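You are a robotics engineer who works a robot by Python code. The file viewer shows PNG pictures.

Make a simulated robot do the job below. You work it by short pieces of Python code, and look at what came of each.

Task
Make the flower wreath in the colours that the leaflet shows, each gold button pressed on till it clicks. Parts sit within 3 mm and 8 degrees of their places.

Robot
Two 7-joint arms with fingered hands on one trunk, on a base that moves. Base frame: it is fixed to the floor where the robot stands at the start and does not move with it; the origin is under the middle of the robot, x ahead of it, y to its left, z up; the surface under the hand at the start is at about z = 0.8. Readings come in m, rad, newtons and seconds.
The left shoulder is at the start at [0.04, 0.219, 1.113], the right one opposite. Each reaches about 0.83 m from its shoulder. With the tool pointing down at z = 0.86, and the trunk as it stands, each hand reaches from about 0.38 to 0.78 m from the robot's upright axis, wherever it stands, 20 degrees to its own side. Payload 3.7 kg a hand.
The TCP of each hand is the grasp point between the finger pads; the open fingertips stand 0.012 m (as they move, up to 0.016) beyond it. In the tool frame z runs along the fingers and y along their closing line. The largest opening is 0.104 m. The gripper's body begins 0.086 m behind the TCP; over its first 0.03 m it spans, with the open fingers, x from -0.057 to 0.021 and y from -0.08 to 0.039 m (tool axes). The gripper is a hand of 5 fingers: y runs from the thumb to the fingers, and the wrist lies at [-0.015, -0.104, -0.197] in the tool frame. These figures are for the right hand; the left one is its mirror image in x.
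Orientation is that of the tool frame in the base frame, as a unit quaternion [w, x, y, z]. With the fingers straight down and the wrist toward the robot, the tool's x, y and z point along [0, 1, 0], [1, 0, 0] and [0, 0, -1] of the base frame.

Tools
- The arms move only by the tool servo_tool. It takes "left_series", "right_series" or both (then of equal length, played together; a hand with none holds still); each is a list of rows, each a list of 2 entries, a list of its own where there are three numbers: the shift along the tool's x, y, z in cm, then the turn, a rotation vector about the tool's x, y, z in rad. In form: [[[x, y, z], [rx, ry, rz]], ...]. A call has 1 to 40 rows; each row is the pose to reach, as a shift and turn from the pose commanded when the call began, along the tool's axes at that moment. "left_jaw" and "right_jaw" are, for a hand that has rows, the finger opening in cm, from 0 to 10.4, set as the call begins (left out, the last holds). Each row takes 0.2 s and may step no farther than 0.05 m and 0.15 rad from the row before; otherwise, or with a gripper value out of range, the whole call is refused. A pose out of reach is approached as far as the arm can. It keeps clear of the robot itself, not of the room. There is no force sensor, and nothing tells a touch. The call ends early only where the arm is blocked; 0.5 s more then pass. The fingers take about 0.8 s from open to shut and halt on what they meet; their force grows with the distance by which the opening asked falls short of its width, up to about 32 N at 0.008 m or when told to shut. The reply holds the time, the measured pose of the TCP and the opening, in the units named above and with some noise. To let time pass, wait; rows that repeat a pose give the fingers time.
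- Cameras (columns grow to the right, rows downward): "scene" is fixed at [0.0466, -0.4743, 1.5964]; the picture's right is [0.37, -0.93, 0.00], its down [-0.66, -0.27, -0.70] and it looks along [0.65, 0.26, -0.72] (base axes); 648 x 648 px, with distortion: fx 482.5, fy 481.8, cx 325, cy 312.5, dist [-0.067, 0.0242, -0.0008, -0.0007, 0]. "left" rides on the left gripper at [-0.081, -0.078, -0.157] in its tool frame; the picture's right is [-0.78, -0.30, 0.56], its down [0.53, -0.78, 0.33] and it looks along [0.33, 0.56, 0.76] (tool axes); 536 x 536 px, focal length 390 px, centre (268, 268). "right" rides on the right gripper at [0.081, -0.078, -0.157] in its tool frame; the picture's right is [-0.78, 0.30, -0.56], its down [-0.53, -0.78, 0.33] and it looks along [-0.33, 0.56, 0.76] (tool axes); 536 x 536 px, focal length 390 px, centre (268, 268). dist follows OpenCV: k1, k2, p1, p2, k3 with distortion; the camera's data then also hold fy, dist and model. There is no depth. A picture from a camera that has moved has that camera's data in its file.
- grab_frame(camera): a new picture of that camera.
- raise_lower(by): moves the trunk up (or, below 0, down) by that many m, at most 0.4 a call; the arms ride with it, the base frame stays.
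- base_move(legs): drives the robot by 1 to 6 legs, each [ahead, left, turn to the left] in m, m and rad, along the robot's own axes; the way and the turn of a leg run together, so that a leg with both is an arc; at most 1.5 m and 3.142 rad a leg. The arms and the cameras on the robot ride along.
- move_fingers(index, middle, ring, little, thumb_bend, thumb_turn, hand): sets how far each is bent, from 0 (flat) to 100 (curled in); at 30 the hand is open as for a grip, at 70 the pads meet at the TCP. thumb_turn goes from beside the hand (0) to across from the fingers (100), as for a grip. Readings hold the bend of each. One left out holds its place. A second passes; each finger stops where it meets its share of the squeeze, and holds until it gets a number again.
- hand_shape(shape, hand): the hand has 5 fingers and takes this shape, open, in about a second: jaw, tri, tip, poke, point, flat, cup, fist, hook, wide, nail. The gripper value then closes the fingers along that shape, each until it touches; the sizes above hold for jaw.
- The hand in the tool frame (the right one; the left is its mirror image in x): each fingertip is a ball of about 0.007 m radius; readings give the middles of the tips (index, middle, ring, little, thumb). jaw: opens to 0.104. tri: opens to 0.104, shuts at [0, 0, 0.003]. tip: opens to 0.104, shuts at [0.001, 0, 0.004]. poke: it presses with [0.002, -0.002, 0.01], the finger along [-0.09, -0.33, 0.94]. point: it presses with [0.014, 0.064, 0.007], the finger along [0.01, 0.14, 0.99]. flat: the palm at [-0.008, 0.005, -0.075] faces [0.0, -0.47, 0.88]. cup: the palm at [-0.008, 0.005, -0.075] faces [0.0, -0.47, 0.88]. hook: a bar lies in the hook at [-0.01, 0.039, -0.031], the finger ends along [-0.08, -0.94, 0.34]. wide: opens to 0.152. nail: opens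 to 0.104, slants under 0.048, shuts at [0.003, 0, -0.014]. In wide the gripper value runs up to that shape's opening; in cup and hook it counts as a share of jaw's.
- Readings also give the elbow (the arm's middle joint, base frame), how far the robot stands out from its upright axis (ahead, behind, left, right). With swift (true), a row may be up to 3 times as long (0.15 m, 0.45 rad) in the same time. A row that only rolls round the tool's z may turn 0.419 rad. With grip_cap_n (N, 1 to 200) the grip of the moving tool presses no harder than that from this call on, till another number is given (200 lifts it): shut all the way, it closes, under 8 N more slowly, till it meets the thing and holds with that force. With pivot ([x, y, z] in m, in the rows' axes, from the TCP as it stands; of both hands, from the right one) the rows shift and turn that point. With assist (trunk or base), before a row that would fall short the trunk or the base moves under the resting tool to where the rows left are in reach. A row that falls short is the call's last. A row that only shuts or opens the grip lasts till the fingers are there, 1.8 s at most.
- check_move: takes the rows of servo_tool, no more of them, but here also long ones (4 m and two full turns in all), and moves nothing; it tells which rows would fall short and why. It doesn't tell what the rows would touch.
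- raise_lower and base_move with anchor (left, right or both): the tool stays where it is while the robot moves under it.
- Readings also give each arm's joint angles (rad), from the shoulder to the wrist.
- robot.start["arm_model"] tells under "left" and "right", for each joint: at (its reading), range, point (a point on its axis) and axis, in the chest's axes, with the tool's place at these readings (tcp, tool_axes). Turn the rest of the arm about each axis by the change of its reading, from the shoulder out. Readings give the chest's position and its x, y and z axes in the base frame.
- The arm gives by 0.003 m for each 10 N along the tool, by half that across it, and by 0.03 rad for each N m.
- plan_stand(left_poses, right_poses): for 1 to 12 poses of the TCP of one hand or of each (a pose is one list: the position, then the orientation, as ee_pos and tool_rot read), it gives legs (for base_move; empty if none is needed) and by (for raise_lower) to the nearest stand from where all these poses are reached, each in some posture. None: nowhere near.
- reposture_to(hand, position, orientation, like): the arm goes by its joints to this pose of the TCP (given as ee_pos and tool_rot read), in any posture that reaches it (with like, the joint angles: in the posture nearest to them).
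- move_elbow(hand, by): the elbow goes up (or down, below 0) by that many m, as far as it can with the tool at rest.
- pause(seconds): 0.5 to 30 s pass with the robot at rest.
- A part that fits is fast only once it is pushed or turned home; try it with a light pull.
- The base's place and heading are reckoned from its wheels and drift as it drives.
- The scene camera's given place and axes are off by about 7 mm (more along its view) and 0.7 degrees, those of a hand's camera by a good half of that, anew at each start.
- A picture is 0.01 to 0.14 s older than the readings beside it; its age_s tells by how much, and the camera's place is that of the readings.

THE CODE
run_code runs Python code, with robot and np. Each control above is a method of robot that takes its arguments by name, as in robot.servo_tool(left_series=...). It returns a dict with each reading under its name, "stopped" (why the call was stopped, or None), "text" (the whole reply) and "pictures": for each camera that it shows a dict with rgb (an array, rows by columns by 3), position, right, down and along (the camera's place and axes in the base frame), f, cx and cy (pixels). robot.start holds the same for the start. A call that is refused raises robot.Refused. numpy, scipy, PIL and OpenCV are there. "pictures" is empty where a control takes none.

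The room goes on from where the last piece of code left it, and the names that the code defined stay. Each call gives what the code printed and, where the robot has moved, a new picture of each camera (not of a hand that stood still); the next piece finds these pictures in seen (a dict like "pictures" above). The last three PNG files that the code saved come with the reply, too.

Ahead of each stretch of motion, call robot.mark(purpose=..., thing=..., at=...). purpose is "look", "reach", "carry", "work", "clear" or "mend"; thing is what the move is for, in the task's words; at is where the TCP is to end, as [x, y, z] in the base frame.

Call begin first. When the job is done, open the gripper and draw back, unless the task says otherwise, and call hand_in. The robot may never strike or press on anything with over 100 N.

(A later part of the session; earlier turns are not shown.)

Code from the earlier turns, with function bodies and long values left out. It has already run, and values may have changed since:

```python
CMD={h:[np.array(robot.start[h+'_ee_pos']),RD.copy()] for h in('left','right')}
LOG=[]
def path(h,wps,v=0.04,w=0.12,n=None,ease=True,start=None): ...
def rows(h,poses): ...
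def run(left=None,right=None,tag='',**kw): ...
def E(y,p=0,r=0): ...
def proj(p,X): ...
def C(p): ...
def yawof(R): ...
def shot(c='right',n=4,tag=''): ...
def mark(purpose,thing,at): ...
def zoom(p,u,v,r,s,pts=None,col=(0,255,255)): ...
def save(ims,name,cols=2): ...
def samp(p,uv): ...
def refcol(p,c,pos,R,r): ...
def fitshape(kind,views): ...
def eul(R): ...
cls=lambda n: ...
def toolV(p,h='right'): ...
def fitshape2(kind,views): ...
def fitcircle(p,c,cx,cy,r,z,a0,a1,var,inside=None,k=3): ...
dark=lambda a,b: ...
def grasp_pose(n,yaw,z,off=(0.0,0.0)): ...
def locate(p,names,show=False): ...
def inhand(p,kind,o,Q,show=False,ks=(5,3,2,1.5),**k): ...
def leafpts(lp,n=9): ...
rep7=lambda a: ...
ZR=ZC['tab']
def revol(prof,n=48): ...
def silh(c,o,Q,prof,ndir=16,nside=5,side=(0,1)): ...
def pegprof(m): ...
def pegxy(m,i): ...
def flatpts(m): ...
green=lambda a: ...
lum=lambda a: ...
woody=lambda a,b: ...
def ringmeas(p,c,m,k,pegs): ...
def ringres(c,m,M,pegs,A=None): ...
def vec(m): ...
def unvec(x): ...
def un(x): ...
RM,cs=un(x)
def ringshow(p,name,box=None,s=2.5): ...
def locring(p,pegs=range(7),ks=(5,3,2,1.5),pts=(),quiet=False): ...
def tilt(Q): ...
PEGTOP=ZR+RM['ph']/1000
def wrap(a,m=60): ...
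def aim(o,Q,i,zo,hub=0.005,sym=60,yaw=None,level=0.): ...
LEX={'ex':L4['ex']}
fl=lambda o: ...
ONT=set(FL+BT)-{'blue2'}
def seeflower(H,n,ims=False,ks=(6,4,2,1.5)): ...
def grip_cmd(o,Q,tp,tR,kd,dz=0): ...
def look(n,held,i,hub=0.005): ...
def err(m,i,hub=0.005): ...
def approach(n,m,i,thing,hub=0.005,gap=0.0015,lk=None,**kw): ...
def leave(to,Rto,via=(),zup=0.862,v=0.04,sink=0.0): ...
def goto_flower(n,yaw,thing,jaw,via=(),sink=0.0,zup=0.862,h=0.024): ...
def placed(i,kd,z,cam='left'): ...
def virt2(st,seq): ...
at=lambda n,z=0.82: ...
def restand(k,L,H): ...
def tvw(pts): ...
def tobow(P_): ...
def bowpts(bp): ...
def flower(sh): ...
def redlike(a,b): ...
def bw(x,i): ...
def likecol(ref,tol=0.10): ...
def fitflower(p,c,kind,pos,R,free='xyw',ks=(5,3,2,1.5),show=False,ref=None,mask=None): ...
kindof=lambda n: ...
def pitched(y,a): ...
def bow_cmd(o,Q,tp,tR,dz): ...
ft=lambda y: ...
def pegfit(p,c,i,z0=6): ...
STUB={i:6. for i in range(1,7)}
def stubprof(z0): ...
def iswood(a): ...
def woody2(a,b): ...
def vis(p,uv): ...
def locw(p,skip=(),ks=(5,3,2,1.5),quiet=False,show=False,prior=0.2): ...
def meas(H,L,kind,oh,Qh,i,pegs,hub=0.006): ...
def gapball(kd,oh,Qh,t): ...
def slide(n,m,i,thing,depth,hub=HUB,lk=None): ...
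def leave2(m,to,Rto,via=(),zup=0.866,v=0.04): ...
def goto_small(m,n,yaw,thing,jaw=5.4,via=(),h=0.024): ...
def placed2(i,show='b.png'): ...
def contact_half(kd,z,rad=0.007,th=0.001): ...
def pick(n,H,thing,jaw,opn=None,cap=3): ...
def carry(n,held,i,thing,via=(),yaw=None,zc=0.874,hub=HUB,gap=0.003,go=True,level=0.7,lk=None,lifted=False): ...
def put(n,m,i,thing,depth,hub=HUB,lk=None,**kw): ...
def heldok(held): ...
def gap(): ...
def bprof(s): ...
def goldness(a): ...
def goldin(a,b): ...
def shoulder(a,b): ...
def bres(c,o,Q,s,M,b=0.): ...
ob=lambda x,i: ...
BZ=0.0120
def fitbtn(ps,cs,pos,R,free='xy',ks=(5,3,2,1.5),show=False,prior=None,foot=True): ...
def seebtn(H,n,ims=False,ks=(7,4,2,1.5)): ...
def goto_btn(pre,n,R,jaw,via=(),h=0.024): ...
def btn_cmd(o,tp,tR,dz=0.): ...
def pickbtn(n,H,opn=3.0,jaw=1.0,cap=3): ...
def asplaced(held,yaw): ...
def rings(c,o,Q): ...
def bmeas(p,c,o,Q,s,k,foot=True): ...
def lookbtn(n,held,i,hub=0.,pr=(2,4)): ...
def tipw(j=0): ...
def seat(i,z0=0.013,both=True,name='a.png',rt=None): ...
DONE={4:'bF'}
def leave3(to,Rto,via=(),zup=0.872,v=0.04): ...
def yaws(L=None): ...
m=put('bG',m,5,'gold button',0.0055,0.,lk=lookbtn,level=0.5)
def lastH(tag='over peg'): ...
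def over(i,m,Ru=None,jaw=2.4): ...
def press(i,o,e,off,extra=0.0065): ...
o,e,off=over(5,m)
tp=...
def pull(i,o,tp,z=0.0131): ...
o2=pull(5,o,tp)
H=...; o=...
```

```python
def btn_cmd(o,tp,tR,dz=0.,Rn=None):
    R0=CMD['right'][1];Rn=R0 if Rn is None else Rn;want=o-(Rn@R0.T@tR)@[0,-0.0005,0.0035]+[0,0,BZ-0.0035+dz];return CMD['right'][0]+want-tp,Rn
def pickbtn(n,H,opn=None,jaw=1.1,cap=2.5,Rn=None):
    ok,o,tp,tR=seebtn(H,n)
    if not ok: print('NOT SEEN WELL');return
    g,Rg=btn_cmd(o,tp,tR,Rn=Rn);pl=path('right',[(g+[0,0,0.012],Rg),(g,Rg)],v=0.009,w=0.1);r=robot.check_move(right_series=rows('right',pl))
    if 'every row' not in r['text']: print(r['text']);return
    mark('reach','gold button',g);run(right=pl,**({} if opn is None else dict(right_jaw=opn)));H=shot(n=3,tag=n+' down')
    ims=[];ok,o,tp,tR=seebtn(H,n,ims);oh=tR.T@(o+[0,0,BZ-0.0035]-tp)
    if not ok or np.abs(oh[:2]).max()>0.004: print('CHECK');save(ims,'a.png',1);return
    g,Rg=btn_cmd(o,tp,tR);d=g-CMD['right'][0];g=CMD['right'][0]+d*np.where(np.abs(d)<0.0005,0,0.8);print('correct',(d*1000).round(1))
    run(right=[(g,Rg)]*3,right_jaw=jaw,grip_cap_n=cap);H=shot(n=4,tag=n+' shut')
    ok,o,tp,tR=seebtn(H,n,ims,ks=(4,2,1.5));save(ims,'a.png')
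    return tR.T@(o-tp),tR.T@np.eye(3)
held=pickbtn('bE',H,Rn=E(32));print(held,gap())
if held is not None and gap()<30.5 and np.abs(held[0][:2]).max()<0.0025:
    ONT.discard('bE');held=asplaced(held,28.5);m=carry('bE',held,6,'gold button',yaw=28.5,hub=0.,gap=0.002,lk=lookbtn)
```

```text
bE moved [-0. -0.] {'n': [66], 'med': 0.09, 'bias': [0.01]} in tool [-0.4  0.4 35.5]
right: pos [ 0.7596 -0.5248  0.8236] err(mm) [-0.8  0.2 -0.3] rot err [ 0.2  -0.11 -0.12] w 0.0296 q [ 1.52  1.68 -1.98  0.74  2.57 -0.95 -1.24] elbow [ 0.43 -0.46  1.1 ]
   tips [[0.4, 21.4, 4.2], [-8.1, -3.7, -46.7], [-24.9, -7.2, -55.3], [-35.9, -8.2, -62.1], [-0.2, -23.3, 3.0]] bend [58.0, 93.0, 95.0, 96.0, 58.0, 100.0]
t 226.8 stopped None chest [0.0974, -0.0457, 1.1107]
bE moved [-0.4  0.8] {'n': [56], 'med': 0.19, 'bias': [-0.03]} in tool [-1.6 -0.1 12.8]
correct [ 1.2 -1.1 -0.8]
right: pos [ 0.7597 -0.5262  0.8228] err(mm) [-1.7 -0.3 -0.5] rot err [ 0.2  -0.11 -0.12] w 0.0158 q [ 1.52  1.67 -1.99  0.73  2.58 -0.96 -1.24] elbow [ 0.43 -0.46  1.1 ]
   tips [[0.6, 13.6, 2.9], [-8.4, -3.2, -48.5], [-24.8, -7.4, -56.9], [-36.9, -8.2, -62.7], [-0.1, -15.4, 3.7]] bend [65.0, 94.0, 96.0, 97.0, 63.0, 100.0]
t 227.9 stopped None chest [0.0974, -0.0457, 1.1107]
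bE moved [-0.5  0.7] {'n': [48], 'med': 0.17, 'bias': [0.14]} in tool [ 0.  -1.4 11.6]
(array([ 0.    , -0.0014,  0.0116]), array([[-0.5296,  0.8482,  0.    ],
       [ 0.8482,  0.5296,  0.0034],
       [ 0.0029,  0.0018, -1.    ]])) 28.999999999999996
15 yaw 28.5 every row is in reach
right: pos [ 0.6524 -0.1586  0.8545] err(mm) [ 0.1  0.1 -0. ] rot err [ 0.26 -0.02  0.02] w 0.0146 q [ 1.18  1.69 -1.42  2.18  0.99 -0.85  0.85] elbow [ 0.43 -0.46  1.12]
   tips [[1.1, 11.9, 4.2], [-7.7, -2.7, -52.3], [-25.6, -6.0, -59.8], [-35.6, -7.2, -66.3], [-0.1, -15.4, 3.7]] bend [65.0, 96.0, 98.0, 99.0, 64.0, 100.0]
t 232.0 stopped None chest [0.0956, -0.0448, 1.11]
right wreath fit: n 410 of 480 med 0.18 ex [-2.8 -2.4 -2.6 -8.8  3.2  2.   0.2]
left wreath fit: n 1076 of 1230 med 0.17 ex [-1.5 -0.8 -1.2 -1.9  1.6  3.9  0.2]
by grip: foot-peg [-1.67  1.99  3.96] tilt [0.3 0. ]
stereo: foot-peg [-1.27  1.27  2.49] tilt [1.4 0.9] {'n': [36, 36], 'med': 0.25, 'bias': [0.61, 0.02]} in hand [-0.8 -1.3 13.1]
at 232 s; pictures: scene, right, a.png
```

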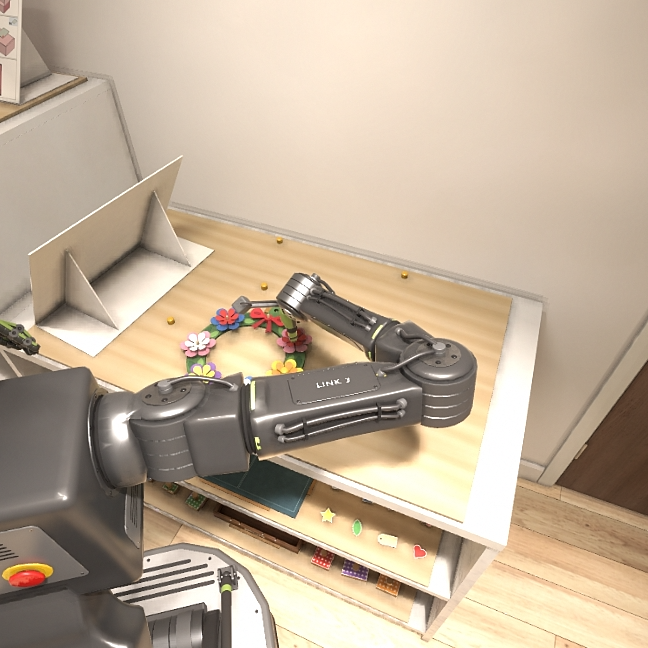

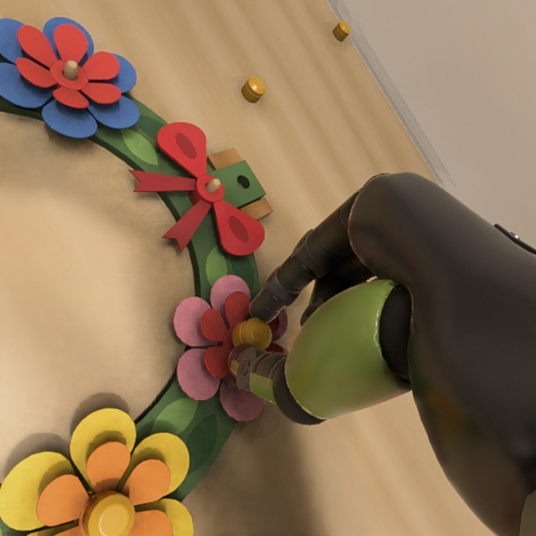

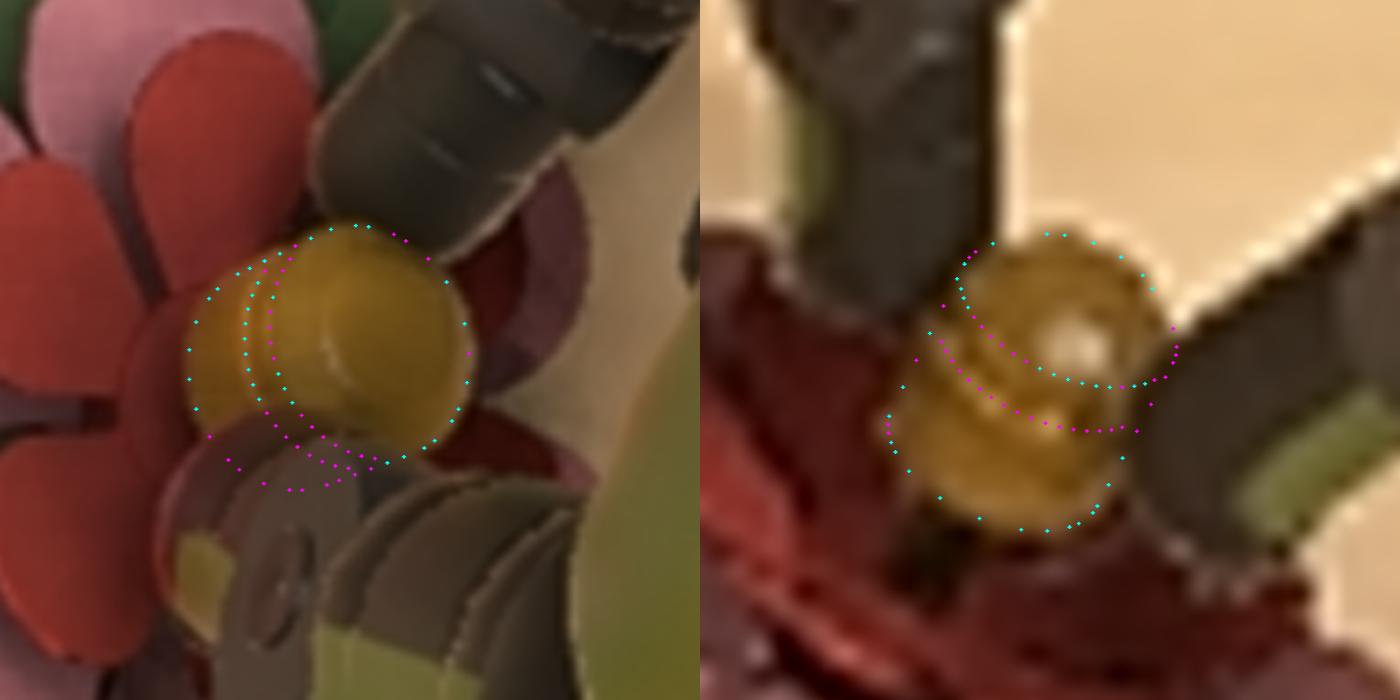

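```python
m=put('bE',m,6,'gold button',0.005,0.,lk=lookbtn,level=0.5)
```

```text
right: pos [ 0.6534 -0.1592  0.8532] err(mm) [ 0.   0.8 -0.3] rot err [ 0.29 -0.28 -0.11] w 0.0146 q [ 1.18  1.7  -1.43  2.18  0.97 -0.83  0.85] elbow [ 0.43 -0.46  1.12]
   tips [[1.1, 11.9, 4.2], [-7.7, -2.7, -52.3], [-25.6, -6.0, -59.8], [-35.6, -7.2, -66.3], [-0.1, -15.4, 3.7]] bend [65.0, 96.0, 98.0, 99.0, 64.0, 100.0]
t 232.6 stopped None chest [0.0955, -0.0449, 1.11]
right wreath fit: n 405 of 480 med 0.22 ex [-1.4 -0.3 -3.  -7.9  1.8  2.3  0.2]
left wreath fit: n 1096 of 1240 med 0.17 ex [-1.5 -0.8 -1.3 -1.8  1.7  4.2  0.2]
by grip: foot-peg [-0.15  0.56  1.5 ] tilt [0.5 0.5]
stereo: foot-peg [-0.31  0.46  1.61] tilt [0.8 1.1] {'n': [40, 44], 'med': 0.24, 'bias': [0.55, 0.02]} in hand [-0.8 -1.5 13. ]
right: pos [ 0.654  -0.1604  0.8476] err(mm) [0.4 0.1 0.7] rot err [ 0.29 -0.28 -0.11] w 0.0146 q [ 1.16  1.7  -1.44  2.18  0.94 -0.81  0.87] elbow [ 0.43 -0.47  1.12]
   tips [[1.1, 11.9, 4.2], [-7.7, -2.7, -52.3], [-25.6, -6.0, -59.8], [-35.6, -7.2, -66.3], [-0.1, -15.4, 3.7]] bend [65.0, 96.0, 98.0, 99.0, 64.0, 100.0]
t 233.6 stopped None chest [0.0956, -0.0448, 1.11]
right wreath fit: n 393 of 470 med 0.21 ex [-1.4 -0.8 -2.9 -7.6 -0.5  2.3  0.2]
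left wreath fit: n 1074 of 1234 med 0.17 ex [-1.2 -0.8 -1.1 -1.7  1.4  4.   0.2]
by grip: foot-peg [-0.49 -0.25 -4.92] tilt [0.8 1.1]
stereo: foot-peg [-0.33 -0.42 -4.55] tilt [-1.1  2.4] {'n': [44, 40], 'med': 0.19, 'bias': [0.45, -0.28]} in hand [-1.  -1.4 12.6]
at 234 s; pictures: scene, right, a.png
```

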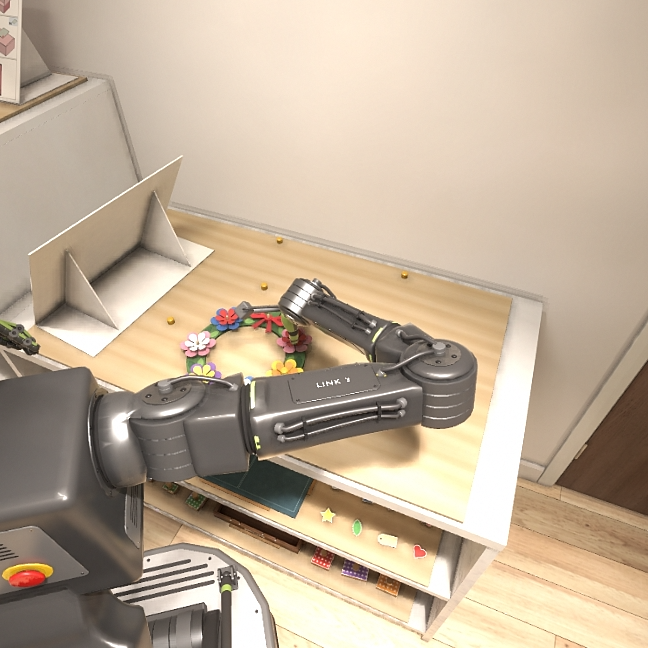

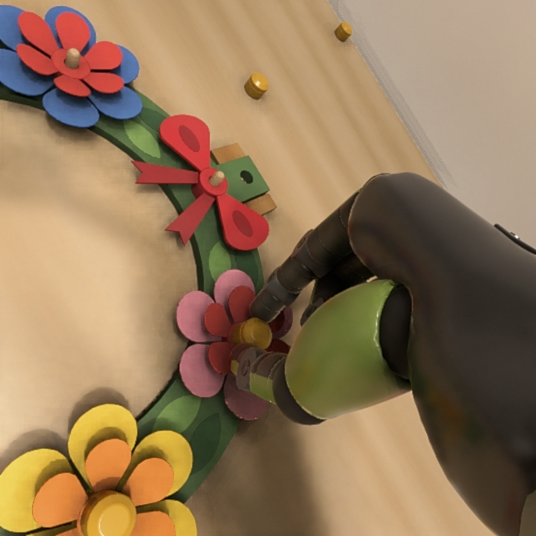

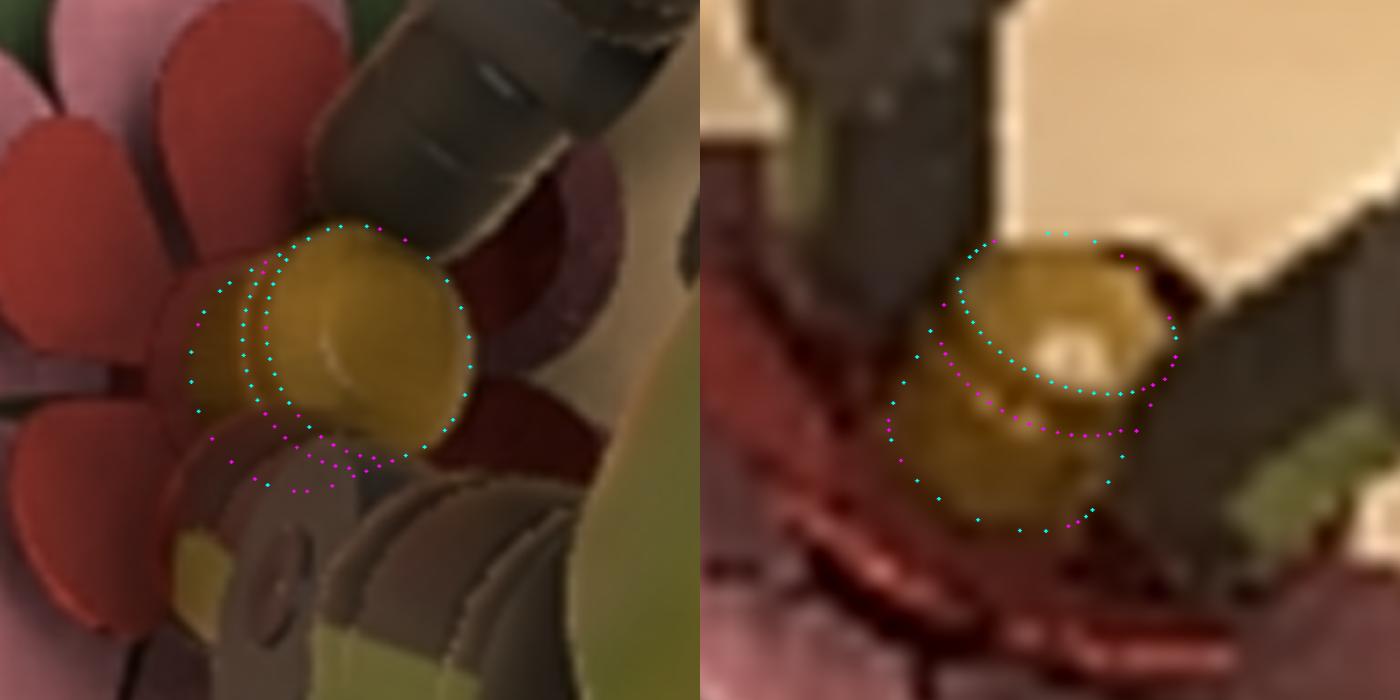

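```python
def finish(i,m,**kw):
    o,e,off=over(i,m,**kw)
    if not(np.hypot(*e[:2])<0.0045 and abs(o[2]-ZR-0.0136)<0.001): print('CHECK before press');return False
    z0=o[2];o,tp=press(i,o,e,off)
    if not(o[2]-ZR<0.0130 and z0-o[2]>0.0005): print('CHECK after press');return False
    return pull(i,o,tp)[2]-ZR<0.0131
ok=finish(6,m);print(ok)
```

```text
right: pos [ 0.6373 -0.1689  0.8559] err(mm) [ 0.5  1.9 -1.5] rot err [-0.02 -0.26  0.04] w 0.0238 q [ 1.17  1.75 -1.42  2.24  0.99 -0.84  0.85] elbow [ 0.41 -0.48  1.13]
   tips [[0.2, 18.6, 3.5], [-8.5, -3.6, -46.7], [-24.7, -6.8, -56.0], [-36.3, -8.5, -61.6], [-0.2, -19.7, 2.8]] bend [60.0, 93.0, 95.0, 96.0, 61.0, 100.0]
t 235.5 stopped None chest [0.0953, -0.045, 1.11]
peg 6 foot z 13.37 {'n': [53, 44], 'med': 0.22, 'bias': [0.34, 0.1]} free [-0.08  0.22 13.54] [-0.1 -0.1] {'n': [55, 43], 'med': 0.19, 'bias': [0.22, 0.11]}
index ball over button top [-0.4  0.8  8.8]
right: pos [ 0.6544 -0.1613  0.8488] err(mm) [ 0.4  0.8 -0.7] rot err [-0.06 -0.1   0.04] w 0.025 q [ 1.15  1.69 -1.41  2.17  0.98 -0.84  0.84] elbow [ 0.43 -0.47  1.12]
   tips [[0.2, 18.6, 3.5], [-8.5, -3.6, -46.7], [-24.7, -6.8, -56.0], [-36.3, -8.5, -61.6], [-0.2, -19.7, 2.8]] bend [60.0, 93.0, 95.0, 96.0, 60.0, 100.0]
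t 237.6 stopped None chest [0.0956, -0.0449, 1.11]
peg 6 foot z 12.33 {'n': [52, 44], 'med': 0.2, 'bias': [0.6, 0.25]} free [ 0.03 -0.35 12.63] [-0.8  2.3] {'n': [57, 41], 'med': 0.19, 'bias': [0.45, 0.15]}
foot in tool [ 0.8 -0.4 17.8]
right: pos [ 0.6544 -0.1596  0.8502] err(mm) [0.4 2.  0.3] rot err [-0.02 -0.26 -0.11] w 0.012 q [ 1.15  1.69 -1.41  2.17  0.97 -0.83  0.85] elbow [ 0.43 -0.47  1.12]
   tips [[1.5, 12.1, 4.8], [-7.7, -5.0, -50.2], [-25.5, -6.9, -57.8], [-36.2, -8.2, -64.0], [-0.2, -13.5, 2.9]] bend [66.0, 95.0, 97.0, 98.0, 65.0, 100.0]
t 239.7 stopped None chest [0.0957, -0.0447, 1.11]
peg 6 foot z 12.27 {'n': [32, 36], 'med': 0.31, 'bias': [0.19, 0.13]} free [-0.05 -0.21 12.56] [-0.5  1.4] {'n': [32, 32], 'med': 0.26, 'bias': [0.27, 0.1]}
after pull: foot in tool [-0.2 -0.3 18.1] gap 25.599999999999998
True
at 240 s; pictures: scene, b.png, a.png
```

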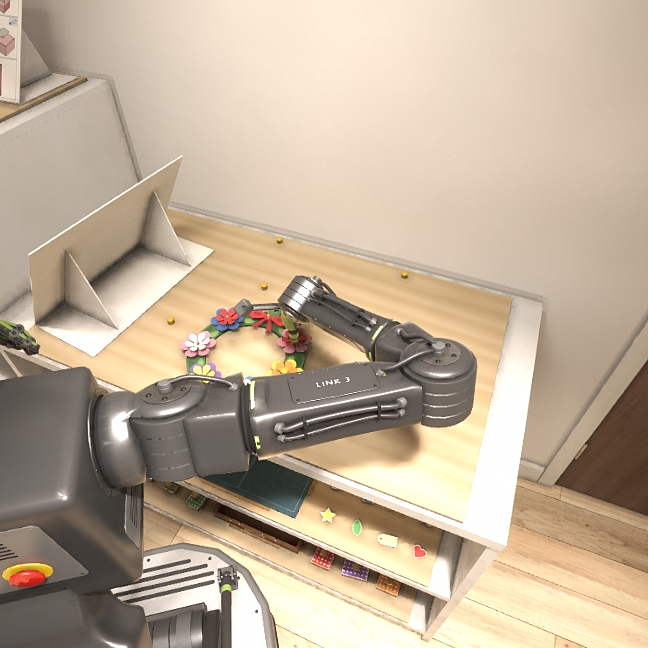

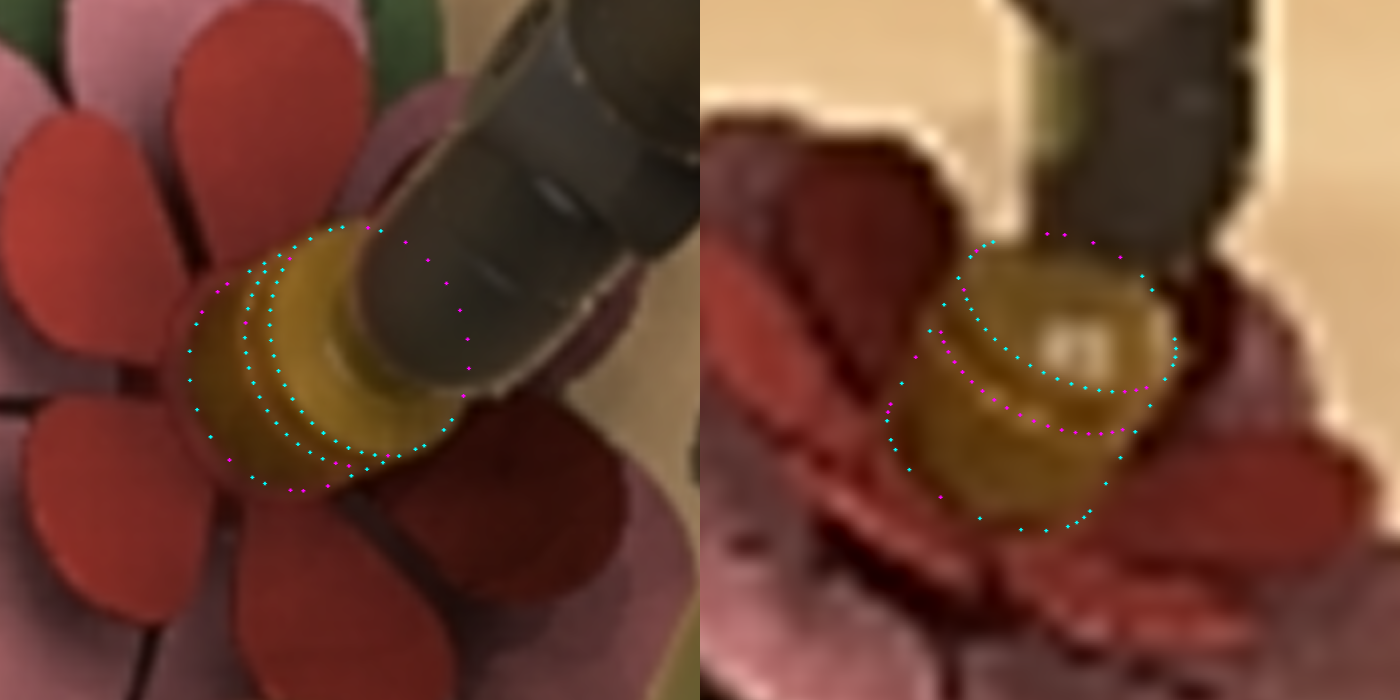

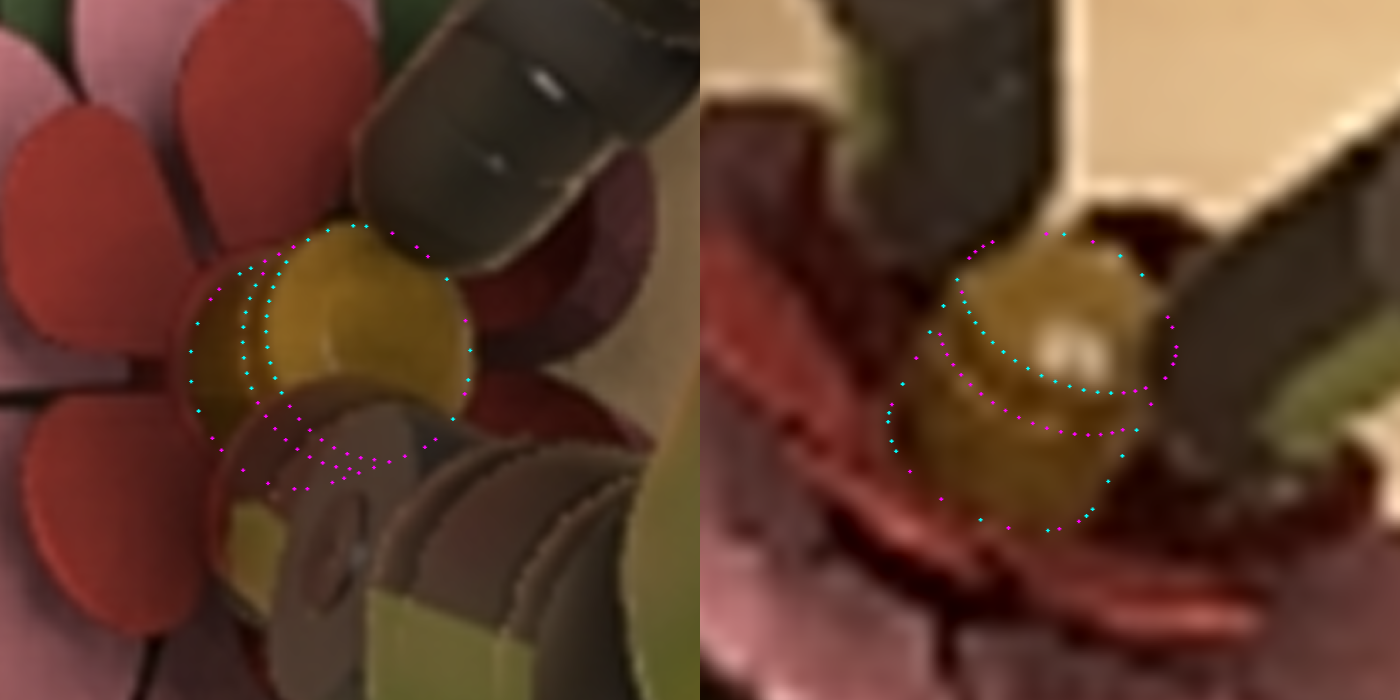

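```python
DONE[6]='bE';STUB.pop(6);H=goto_btn(leave3,'bB',E(28.5),3.0)
o,_=seat(6,0.0126,both=False,name='b.png');yaws()
held=pickbtn('bB',H);print(held[0],gap())
if held is not None and gap()<30.5 and np.abs(held[0][:2]).max()<0.0025:
    ONT.discard('bB');held=asplaced(held,28.5);m=carry('bB',held,2,'gold button',yaw=28.5,hub=0.,gap=0.0025,lk=lookbtn,zc=0.876)
```

```text
8 every row is in reach
right: pos [ 0.7971 -0.0137  0.8492] err(mm) [-0.3  0.8  1.8] rot err [ 0.14 -0.22  0.1 ] w 0.0317 q [ 1.25  1.04 -1.31  1.48  1.03 -1.    0.66] elbow [ 0.55 -0.32  1.06]
   tips [[0.3, 22.3, 3.9], [-9.0, -3.7, -47.2], [-24.7, -6.7, -54.7], [-37.1, -7.7, -62.3], [0.0, -22.1, 2.9]] bend [59.0, 93.0, 95.0, 96.0, 58.0, 100.0]
t 241.9 stopped None chest [0.0961, -0.0422, 1.1091]
peg 6 foot z 12.3 {'n': [44], 'med': 0.18, 'bias': [0.21]} free [ 0.   0.  12.3] [0. 0.] {'n': [44], 'med': 0.18, 'bias': [0.21]}
[(1, [(1.5, 68), (1.0, 85)]), (2, [(0.3, 82), (5.1, 85)]), (3, [(-0.9, 76), (1.4, 85)]), (4, [(-0.6, 74), (0.3, 85)]), (5, [(-0.8, 78), (-1.5, 80)]), (6, [(0.0, 72), (1.3, 74)])] bow 0.3 11.7 87
bB moved [-0.1 -0.2] {'n': [55], 'med': 0.17, 'bias': [0.27]} in tool [-1.8 -0.3 38.8]
right: pos [ 0.7988 -0.0144  0.8218] err(mm) [0.3 1.6 1.2] rot err [ 0.14 -0.22  0.1 ] w 0.0317 q [ 1.2   1.03 -1.32  1.45  1.   -0.94  0.67] elbow [ 0.55 -0.31  1.05]
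   tips [[0.3, 22.3, 3.9], [-9.0, -3.7, -47.2], [-24.7, -6.7, -54.7], [-37.1, -7.7, -62.3], [0.0, -22.1, 2.9]] bend [59.0, 93.0, 95.0, 96.0, 58.0, 100.0]
t 243.0 stopped None chest [0.0962, -0.0421, 1.1091]
bB moved [1.1 0.1] {'n': [52], 'med': 0.19, 'bias': [0.27]} in tool [ 0.3 -2.2 10.9]
correct [-1.6 -0.5  1.1]
right: pos [ 0.7984 -0.0167  0.8233] err(mm) [ 1.3 -0.3  1.8] rot err [ 0.14 -0.22  0.1 ] w 0.0144 q [ 1.2   1.03 -1.32  1.46  1.   -0.94  0.67] elbow [ 0.55 -0.32  1.05]
   tips [[-0.9, 12.5, 5.0], [-9.0, -3.7, -47.2], [-24.7, -6.7, -54.7], [-35.8, -7.7, -61.7], [0.2, -15.9, 3.0]] bend [64.0, 93.0, 95.0, 96.0, 63.0, 100.0]
t 244.1 stopped None chest [0.0961, -0.0422, 1.1091]
bB moved [-1.4 -0.8] {'n': [46], 'med': 0.15, 'bias': [0.1]} in tool [ 0.4 -1.  12.2]
[ 0.0004 -0.001   0.0122] 28.400000000000002
12 yaw 28.5 every row is in reach
right: pos [0.5684 0.0273 0.8549] err(mm) [ 0.3  0.1 -0.7] rot err [ 0.14 -0.22  0.11] w 0.0152 q [ 1.21  1.05 -1.38  2.3   0.72 -1.46  1.38] elbow [ 0.54 -0.32  1.05]
   tips [[1.2, 12.4, 4.4], [-9.2, -3.1, -52.1], [-25.0, -6.0, -59.7], [-35.3, -6.4, -66.5], [0.2, -15.9, 3.0]] bend [66.0, 96.0, 98.0, 99.0, 63.0, 100.0]
t 247.0 stopped None chest [0.097, -0.043, 1.1083]
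right wreath fit: n 205 of 227 med 0.2 ex [-1.  -1.8 -1.5 -5.3 -1.8  1.2  0.5]
left wreath fit: n 860 of 1044 med 0.19 ex [-2.  -1.8 -1.7 -2.7  0.2  3.3  0.2]
by grip: foot-peg [-1.42  2.98  3.93] tilt [0.3 0.1]
stereo: foot-peg [-3.12  3.82  3.75] tilt [ 5.8 -2.6] {'n': [33, 32], 'med': 0.35, 'bias': [-0.07, 0.05]} in hand [ 1.9 -2.1 12.4]
at 247 s; pictures: scene, right, b.png, a.png
```

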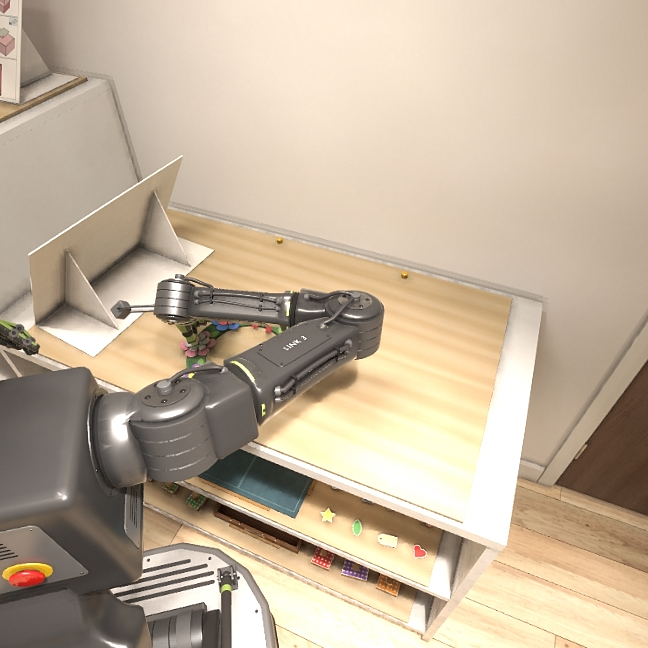

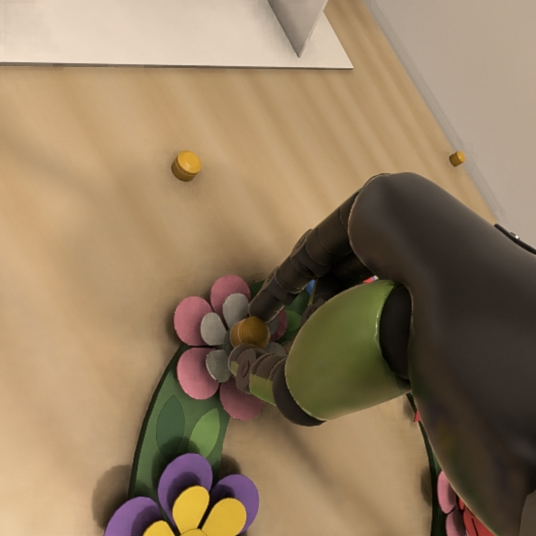

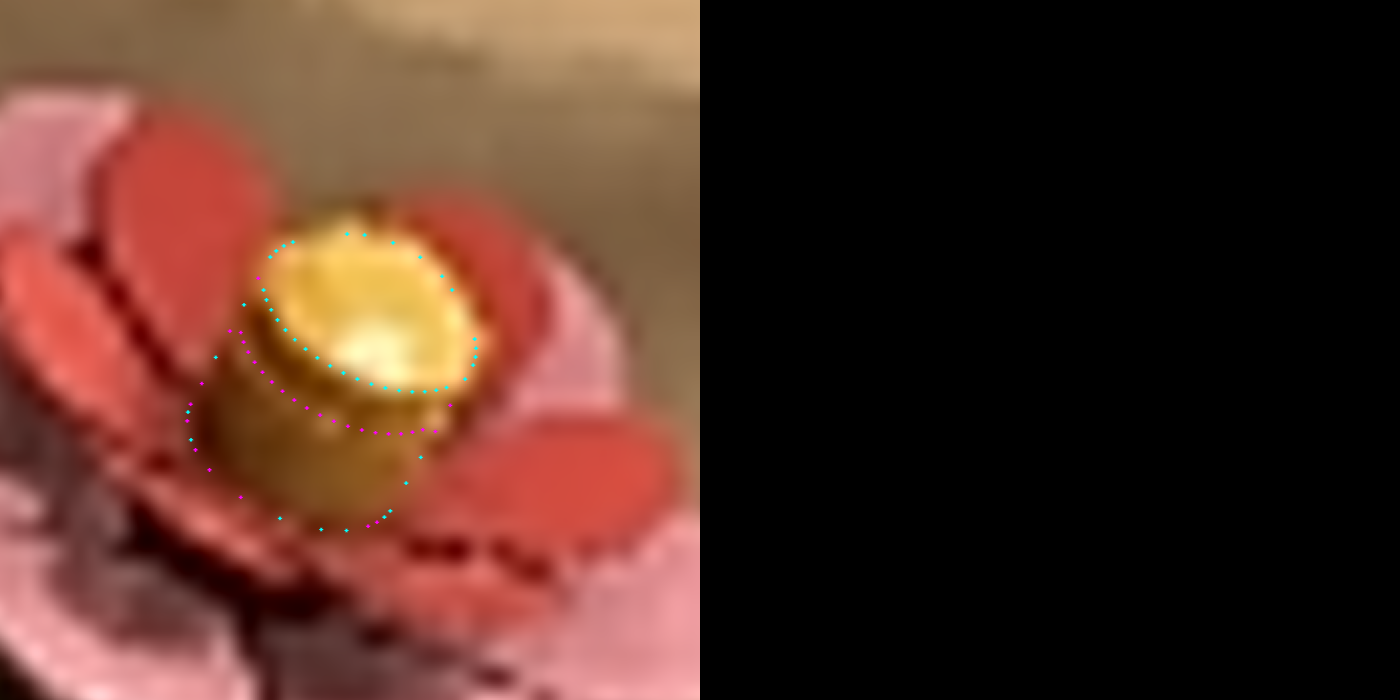

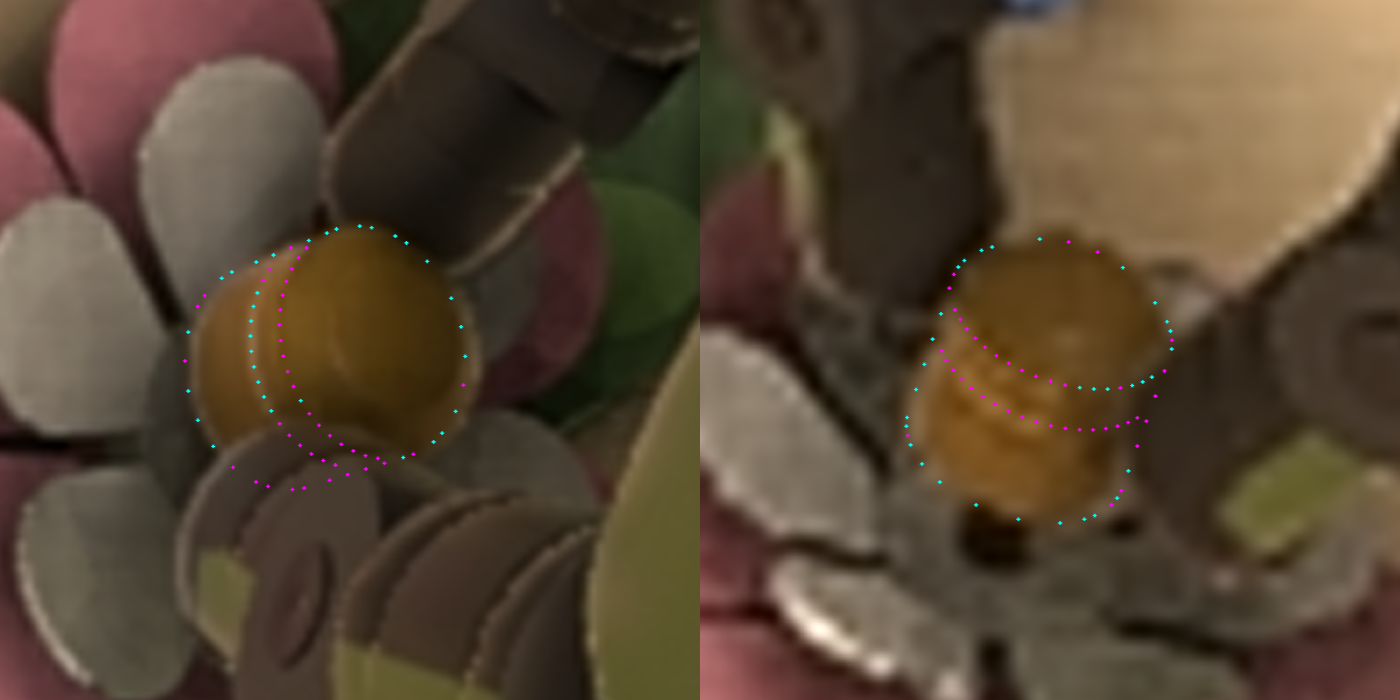

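```python
A_=[p for p in LOG if p['tag']=='bB shut' and 'st' in p][-1];Hb=shot(n=12,tag='bB over peg');Lb=shot('left',12,'bB over peg')
locw(Hb,[2]);Lb['ex']=LEX['ex'].copy();locw(Lb,[2],ks=(2,1.5))
def bright(im,g=0.6): return (255*(np.clip(im/np.percentile(im,99.5),0,1))**g).astype(np.uint8)
tp,tR=toolV(Hb);ims=[bright(zoom(A_,252,331,28,12.5)),bright(zoom(Hb,252,331,28,12.5))]
c=C(Lb);u,v=proj(c,m[0]+[0,0,.006])[0];ims.append(bright(zoom(Lb,u,v,14,25)))
t=dict(Lb);t['rgb']=bright(Lb['rgb'],.7);W,N,K=silh(c,pegxy(RM,2),np.eye(3),stubprof(12));ims.append(zoom(t,u,v,14,25,rings(c,m[0],m[1])[:3]+[proj(c,pegxy(RM,2)+W@revol(stubprof(12)))]));save(ims,'b.png')
```

```text
right wreath fit: n 204 of 227 med 0.2 ex [-1.  -1.8 -1.5 -5.4 -1.9  1.2  0.5]
left wreath fit: n 864 of 1040 med 0.19 ex [-2.  -1.8 -1.8 -2.7  0.1  3.3  0.2]
at 247 s; pictures: b.png
```

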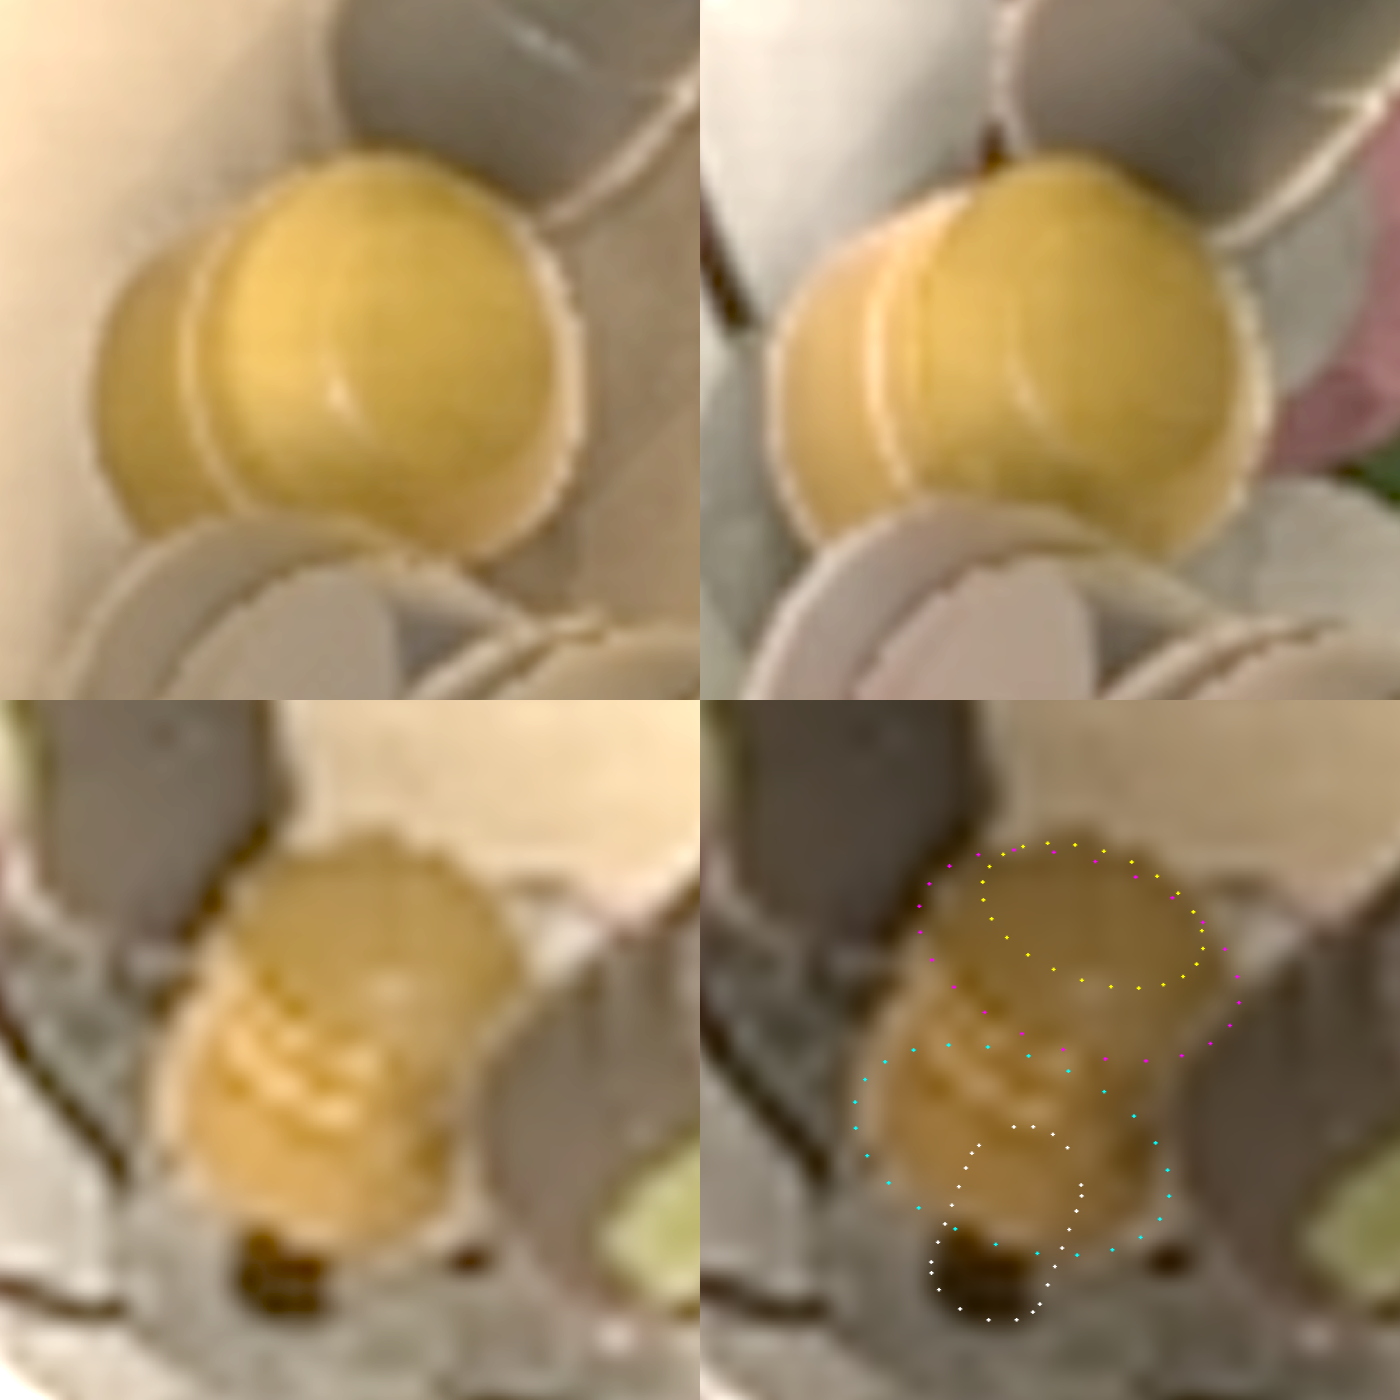

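```python
def goldedge(p,uv,N,k):
    t=np.arange(-k-3.5,k+2.51,.25);S=samp(p,uv[:,None]+t[None,:,None]*N[:,None]);g=goldness(S);gr=S[...,1]/(S[...,0]+2)
    gg=g-np.maximum(0,0.55-gr)*3-np.maximum(0,gr-0.92)*3;gin=np.median(gg[:,:6],1);off=np.zeros(len(uv));w=off.copy()
    for j in range(len(uv)):
        th=gin[j]-0.17;b=np.where(gg[j,6:]<th)[0]
        if gin[j]<0.5 or len(b)==0 or b[0]==0: continue
        i=b[0]+6;off[j]=t[i-1]+.25*(gg[j,i-1]-th)/(gg[j,i-1]-gg[j,i]);out=S[j,min(i+8,len(t)-1)]
        w[j]=(abs(off[j])<k+1)*(0.25 if out.sum()<0.6*S[j,:6].sum(1).mean() and goldness(out)<.45 else 1)
    return off,w
def shoulder2(a,b): return (goldness(a)>0.42)*(goldness(b)>0.42)*(np.abs(np.log((a.sum(-1)+1)/(b.sum(-1)+1)))>0.1)
MODE={'gold':False};bmeas1=bmeas
def bmeas(p,c,o,Q,s,k,foot=True):
    M=[a.copy() for a in bmeas1(p,c,o,Q,s,k,foot)]
    if MODE['gold']:
        j=M[4]>0;uv=proj(c,o+M[0][j]@revol(bprof(s))@Q.T);off,w=goldedge(p,uv,M[2][j],k);M[1][j]=uv+(off+0.35)[:,None]*M[2][j];M[3][j]=w
    return M
ss=[(j,p) for j,p in enumerate(LOG) if p['tag']=='seat' and 'ex' in p and p['cam']=='right']
for j,p in ss:
    Lq=[q_ for q_ in LOG[max(0,j-3):j] if q_['cam']=='left' and q_['tag']=='seat'][-1];i=min((4,5,6),key=lambda i:np.linalg.norm(toolV(p)[0][:2]-pegxy(RM,i)[:2]));s=''
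    for md in(False,True):
        MODE['gold']=md;o,Q,info=fitbtn([p,Lq],[C(p),C(Lq)],np.r_[pegxy(RM,i)[:2],ZR+0.013],np.eye(3),'xyzt',ks=(3,2,1.5),prior=(2,4));s+=f"   {((o-pegxy(RM,i))*1000).round(1)} {tilt(Q)} {info['n']} {info['med']} {info['bias']}"
    print(i,s)
ims=[]
for md in(False,True):
    MODE['gold']=md
    for fr in('xyz','xyzt'):
        o,Q,info=fitbtn([Hb,Lb],[C(Hb),C(Lb)],tp+tR@held[0],tR@held[1],fr,ks=(4,3,2,1.5,1.5),prior=(2,4),show=ims if fr=='xyzt' else False);print(md,fr,((o-np.r_[pegxy(RM,2)[:2],PEGTOP])*1000).round(2),tilt(Q),info)
save(ims,'b.png')
```

```text
4    [-0.3  0.3 13.5] [ 0.1 -0.5] [61, 27] 0.15 [0.11, -0.05]   [-0.3  0.1 13.7] [0.2 0. ] [59, 35] 0.18 [-0.44, -0.15]
4    [-0.1 -0.3 13.1] [-1.8  0.9] [60, 19] 0.18 [0.25, 0.1]   [-0.1 -0.2 12.5] [-0.8  1.8] [56, 24] 0.13 [-0.39, -0.05]
4    [ 0.1 -0.  12.6] [-1.9  1.3] [57, 25] 0.19 [0.25, 0.1]   [-0.1 -0.  12.5] [-0.3  1.5] [49, 22] 0.17 [-0.34, -0.11]
4    [ 0.1 -0.3 12.6] [-0.5 -0.1] [47, 26] 0.15 [0.17, 0.03]   [-0.2 -0.3 12.5] [ 0.8 -0.2] [45, 23] 0.15 [-0.42, 0.0]
4    [ 0.2 -0.2 12.6] [-0.8 -0.6] [37, 25] 0.14 [0.4, 0.24]   [-0.2  0.1 12.2] [ 1.8 -0.9] [27, 15] 0.16 [-0.59, -0.19]
4    [ 0.3 -0.2 12.5] [-0.9 -0.9] [33, 19] 0.18 [0.43, 0.1]   [-0.2 -0.3 12.4] [1.1 0.1] [28, 13] 0.2 [-0.5, -0.04]
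5    [ 0.1 -0.3 13.8] [0.2 0.6] [58, 31] 0.2 [0.14, 0.18]   [ 0.2  0.1 13.6] [ 0.1 -0.4] [42, 21] 0.14 [1.12, 0.42]
5    [ 0.2 -0.2 12.4] [-0.9 -0.5] [53, 35] 0.23 [0.4, 0.21]   [-0.6 -0.2 12.3] [ 2.6 -0.2] [36, 24] 0.16 [0.34, -1.15]
5    [ 0.5 -0.6 12.4] [-1.6  0.4] [39, 21] 0.23 [0.57, 0.26]   [-0.3 -0.6 12.5] [1.4 1.2] [20, 14] 0.38 [0.14, -0.13]
6    [-0.1  0.1 13.5] [0.  0.2] [54, 43] 0.18 [0.25, 0.1]   [ 0.4 -0.1 14.6] [-5.1  1.5] [48, 26] 0.26 [0.77, 0.33]
6    [ 0.1 -0.3 12.6] [-1.   1.9] [57, 40] 0.21 [0.47, 0.17]   [ 0.1  0.1 12.8] [-1.4  1.1] [46, 33] 0.2 [-0.04, 0.19]
6    [-0.  -0.2 12.7] [-0.9  1.6] [35, 34] 0.25 [0.34, 0.08]   [-0.2 -0.1 13.4] [-0.2  4.4] [28, 32] 0.35 [-0.03, 0.44]
False xyz [-1.6   3.15  3.13] [0.3 0.1] {'n': [21, 25], 'med': 0.56, 'bias': [0.3, -0.09]}
False xyzt [-3.12  3.87  3.79] [ 5.7 -2.9] {'n': [30, 31], 'med': 0.37, 'bias': [-0.13, 0.04]}
True xyz [-2.28  3.27  4.23] [0.3 0.1] {'n': [26, 32], 'med': 0.42, 'bias': [-0.24, -0.09]}
True xyzt [-2.53  3.36  3.81] [ 2.8 -0.9] {'n': [29, 24], 'med': 0.41, 'bias': [-0.55, -0.06]}
at 247 s; pictures: b.png
```

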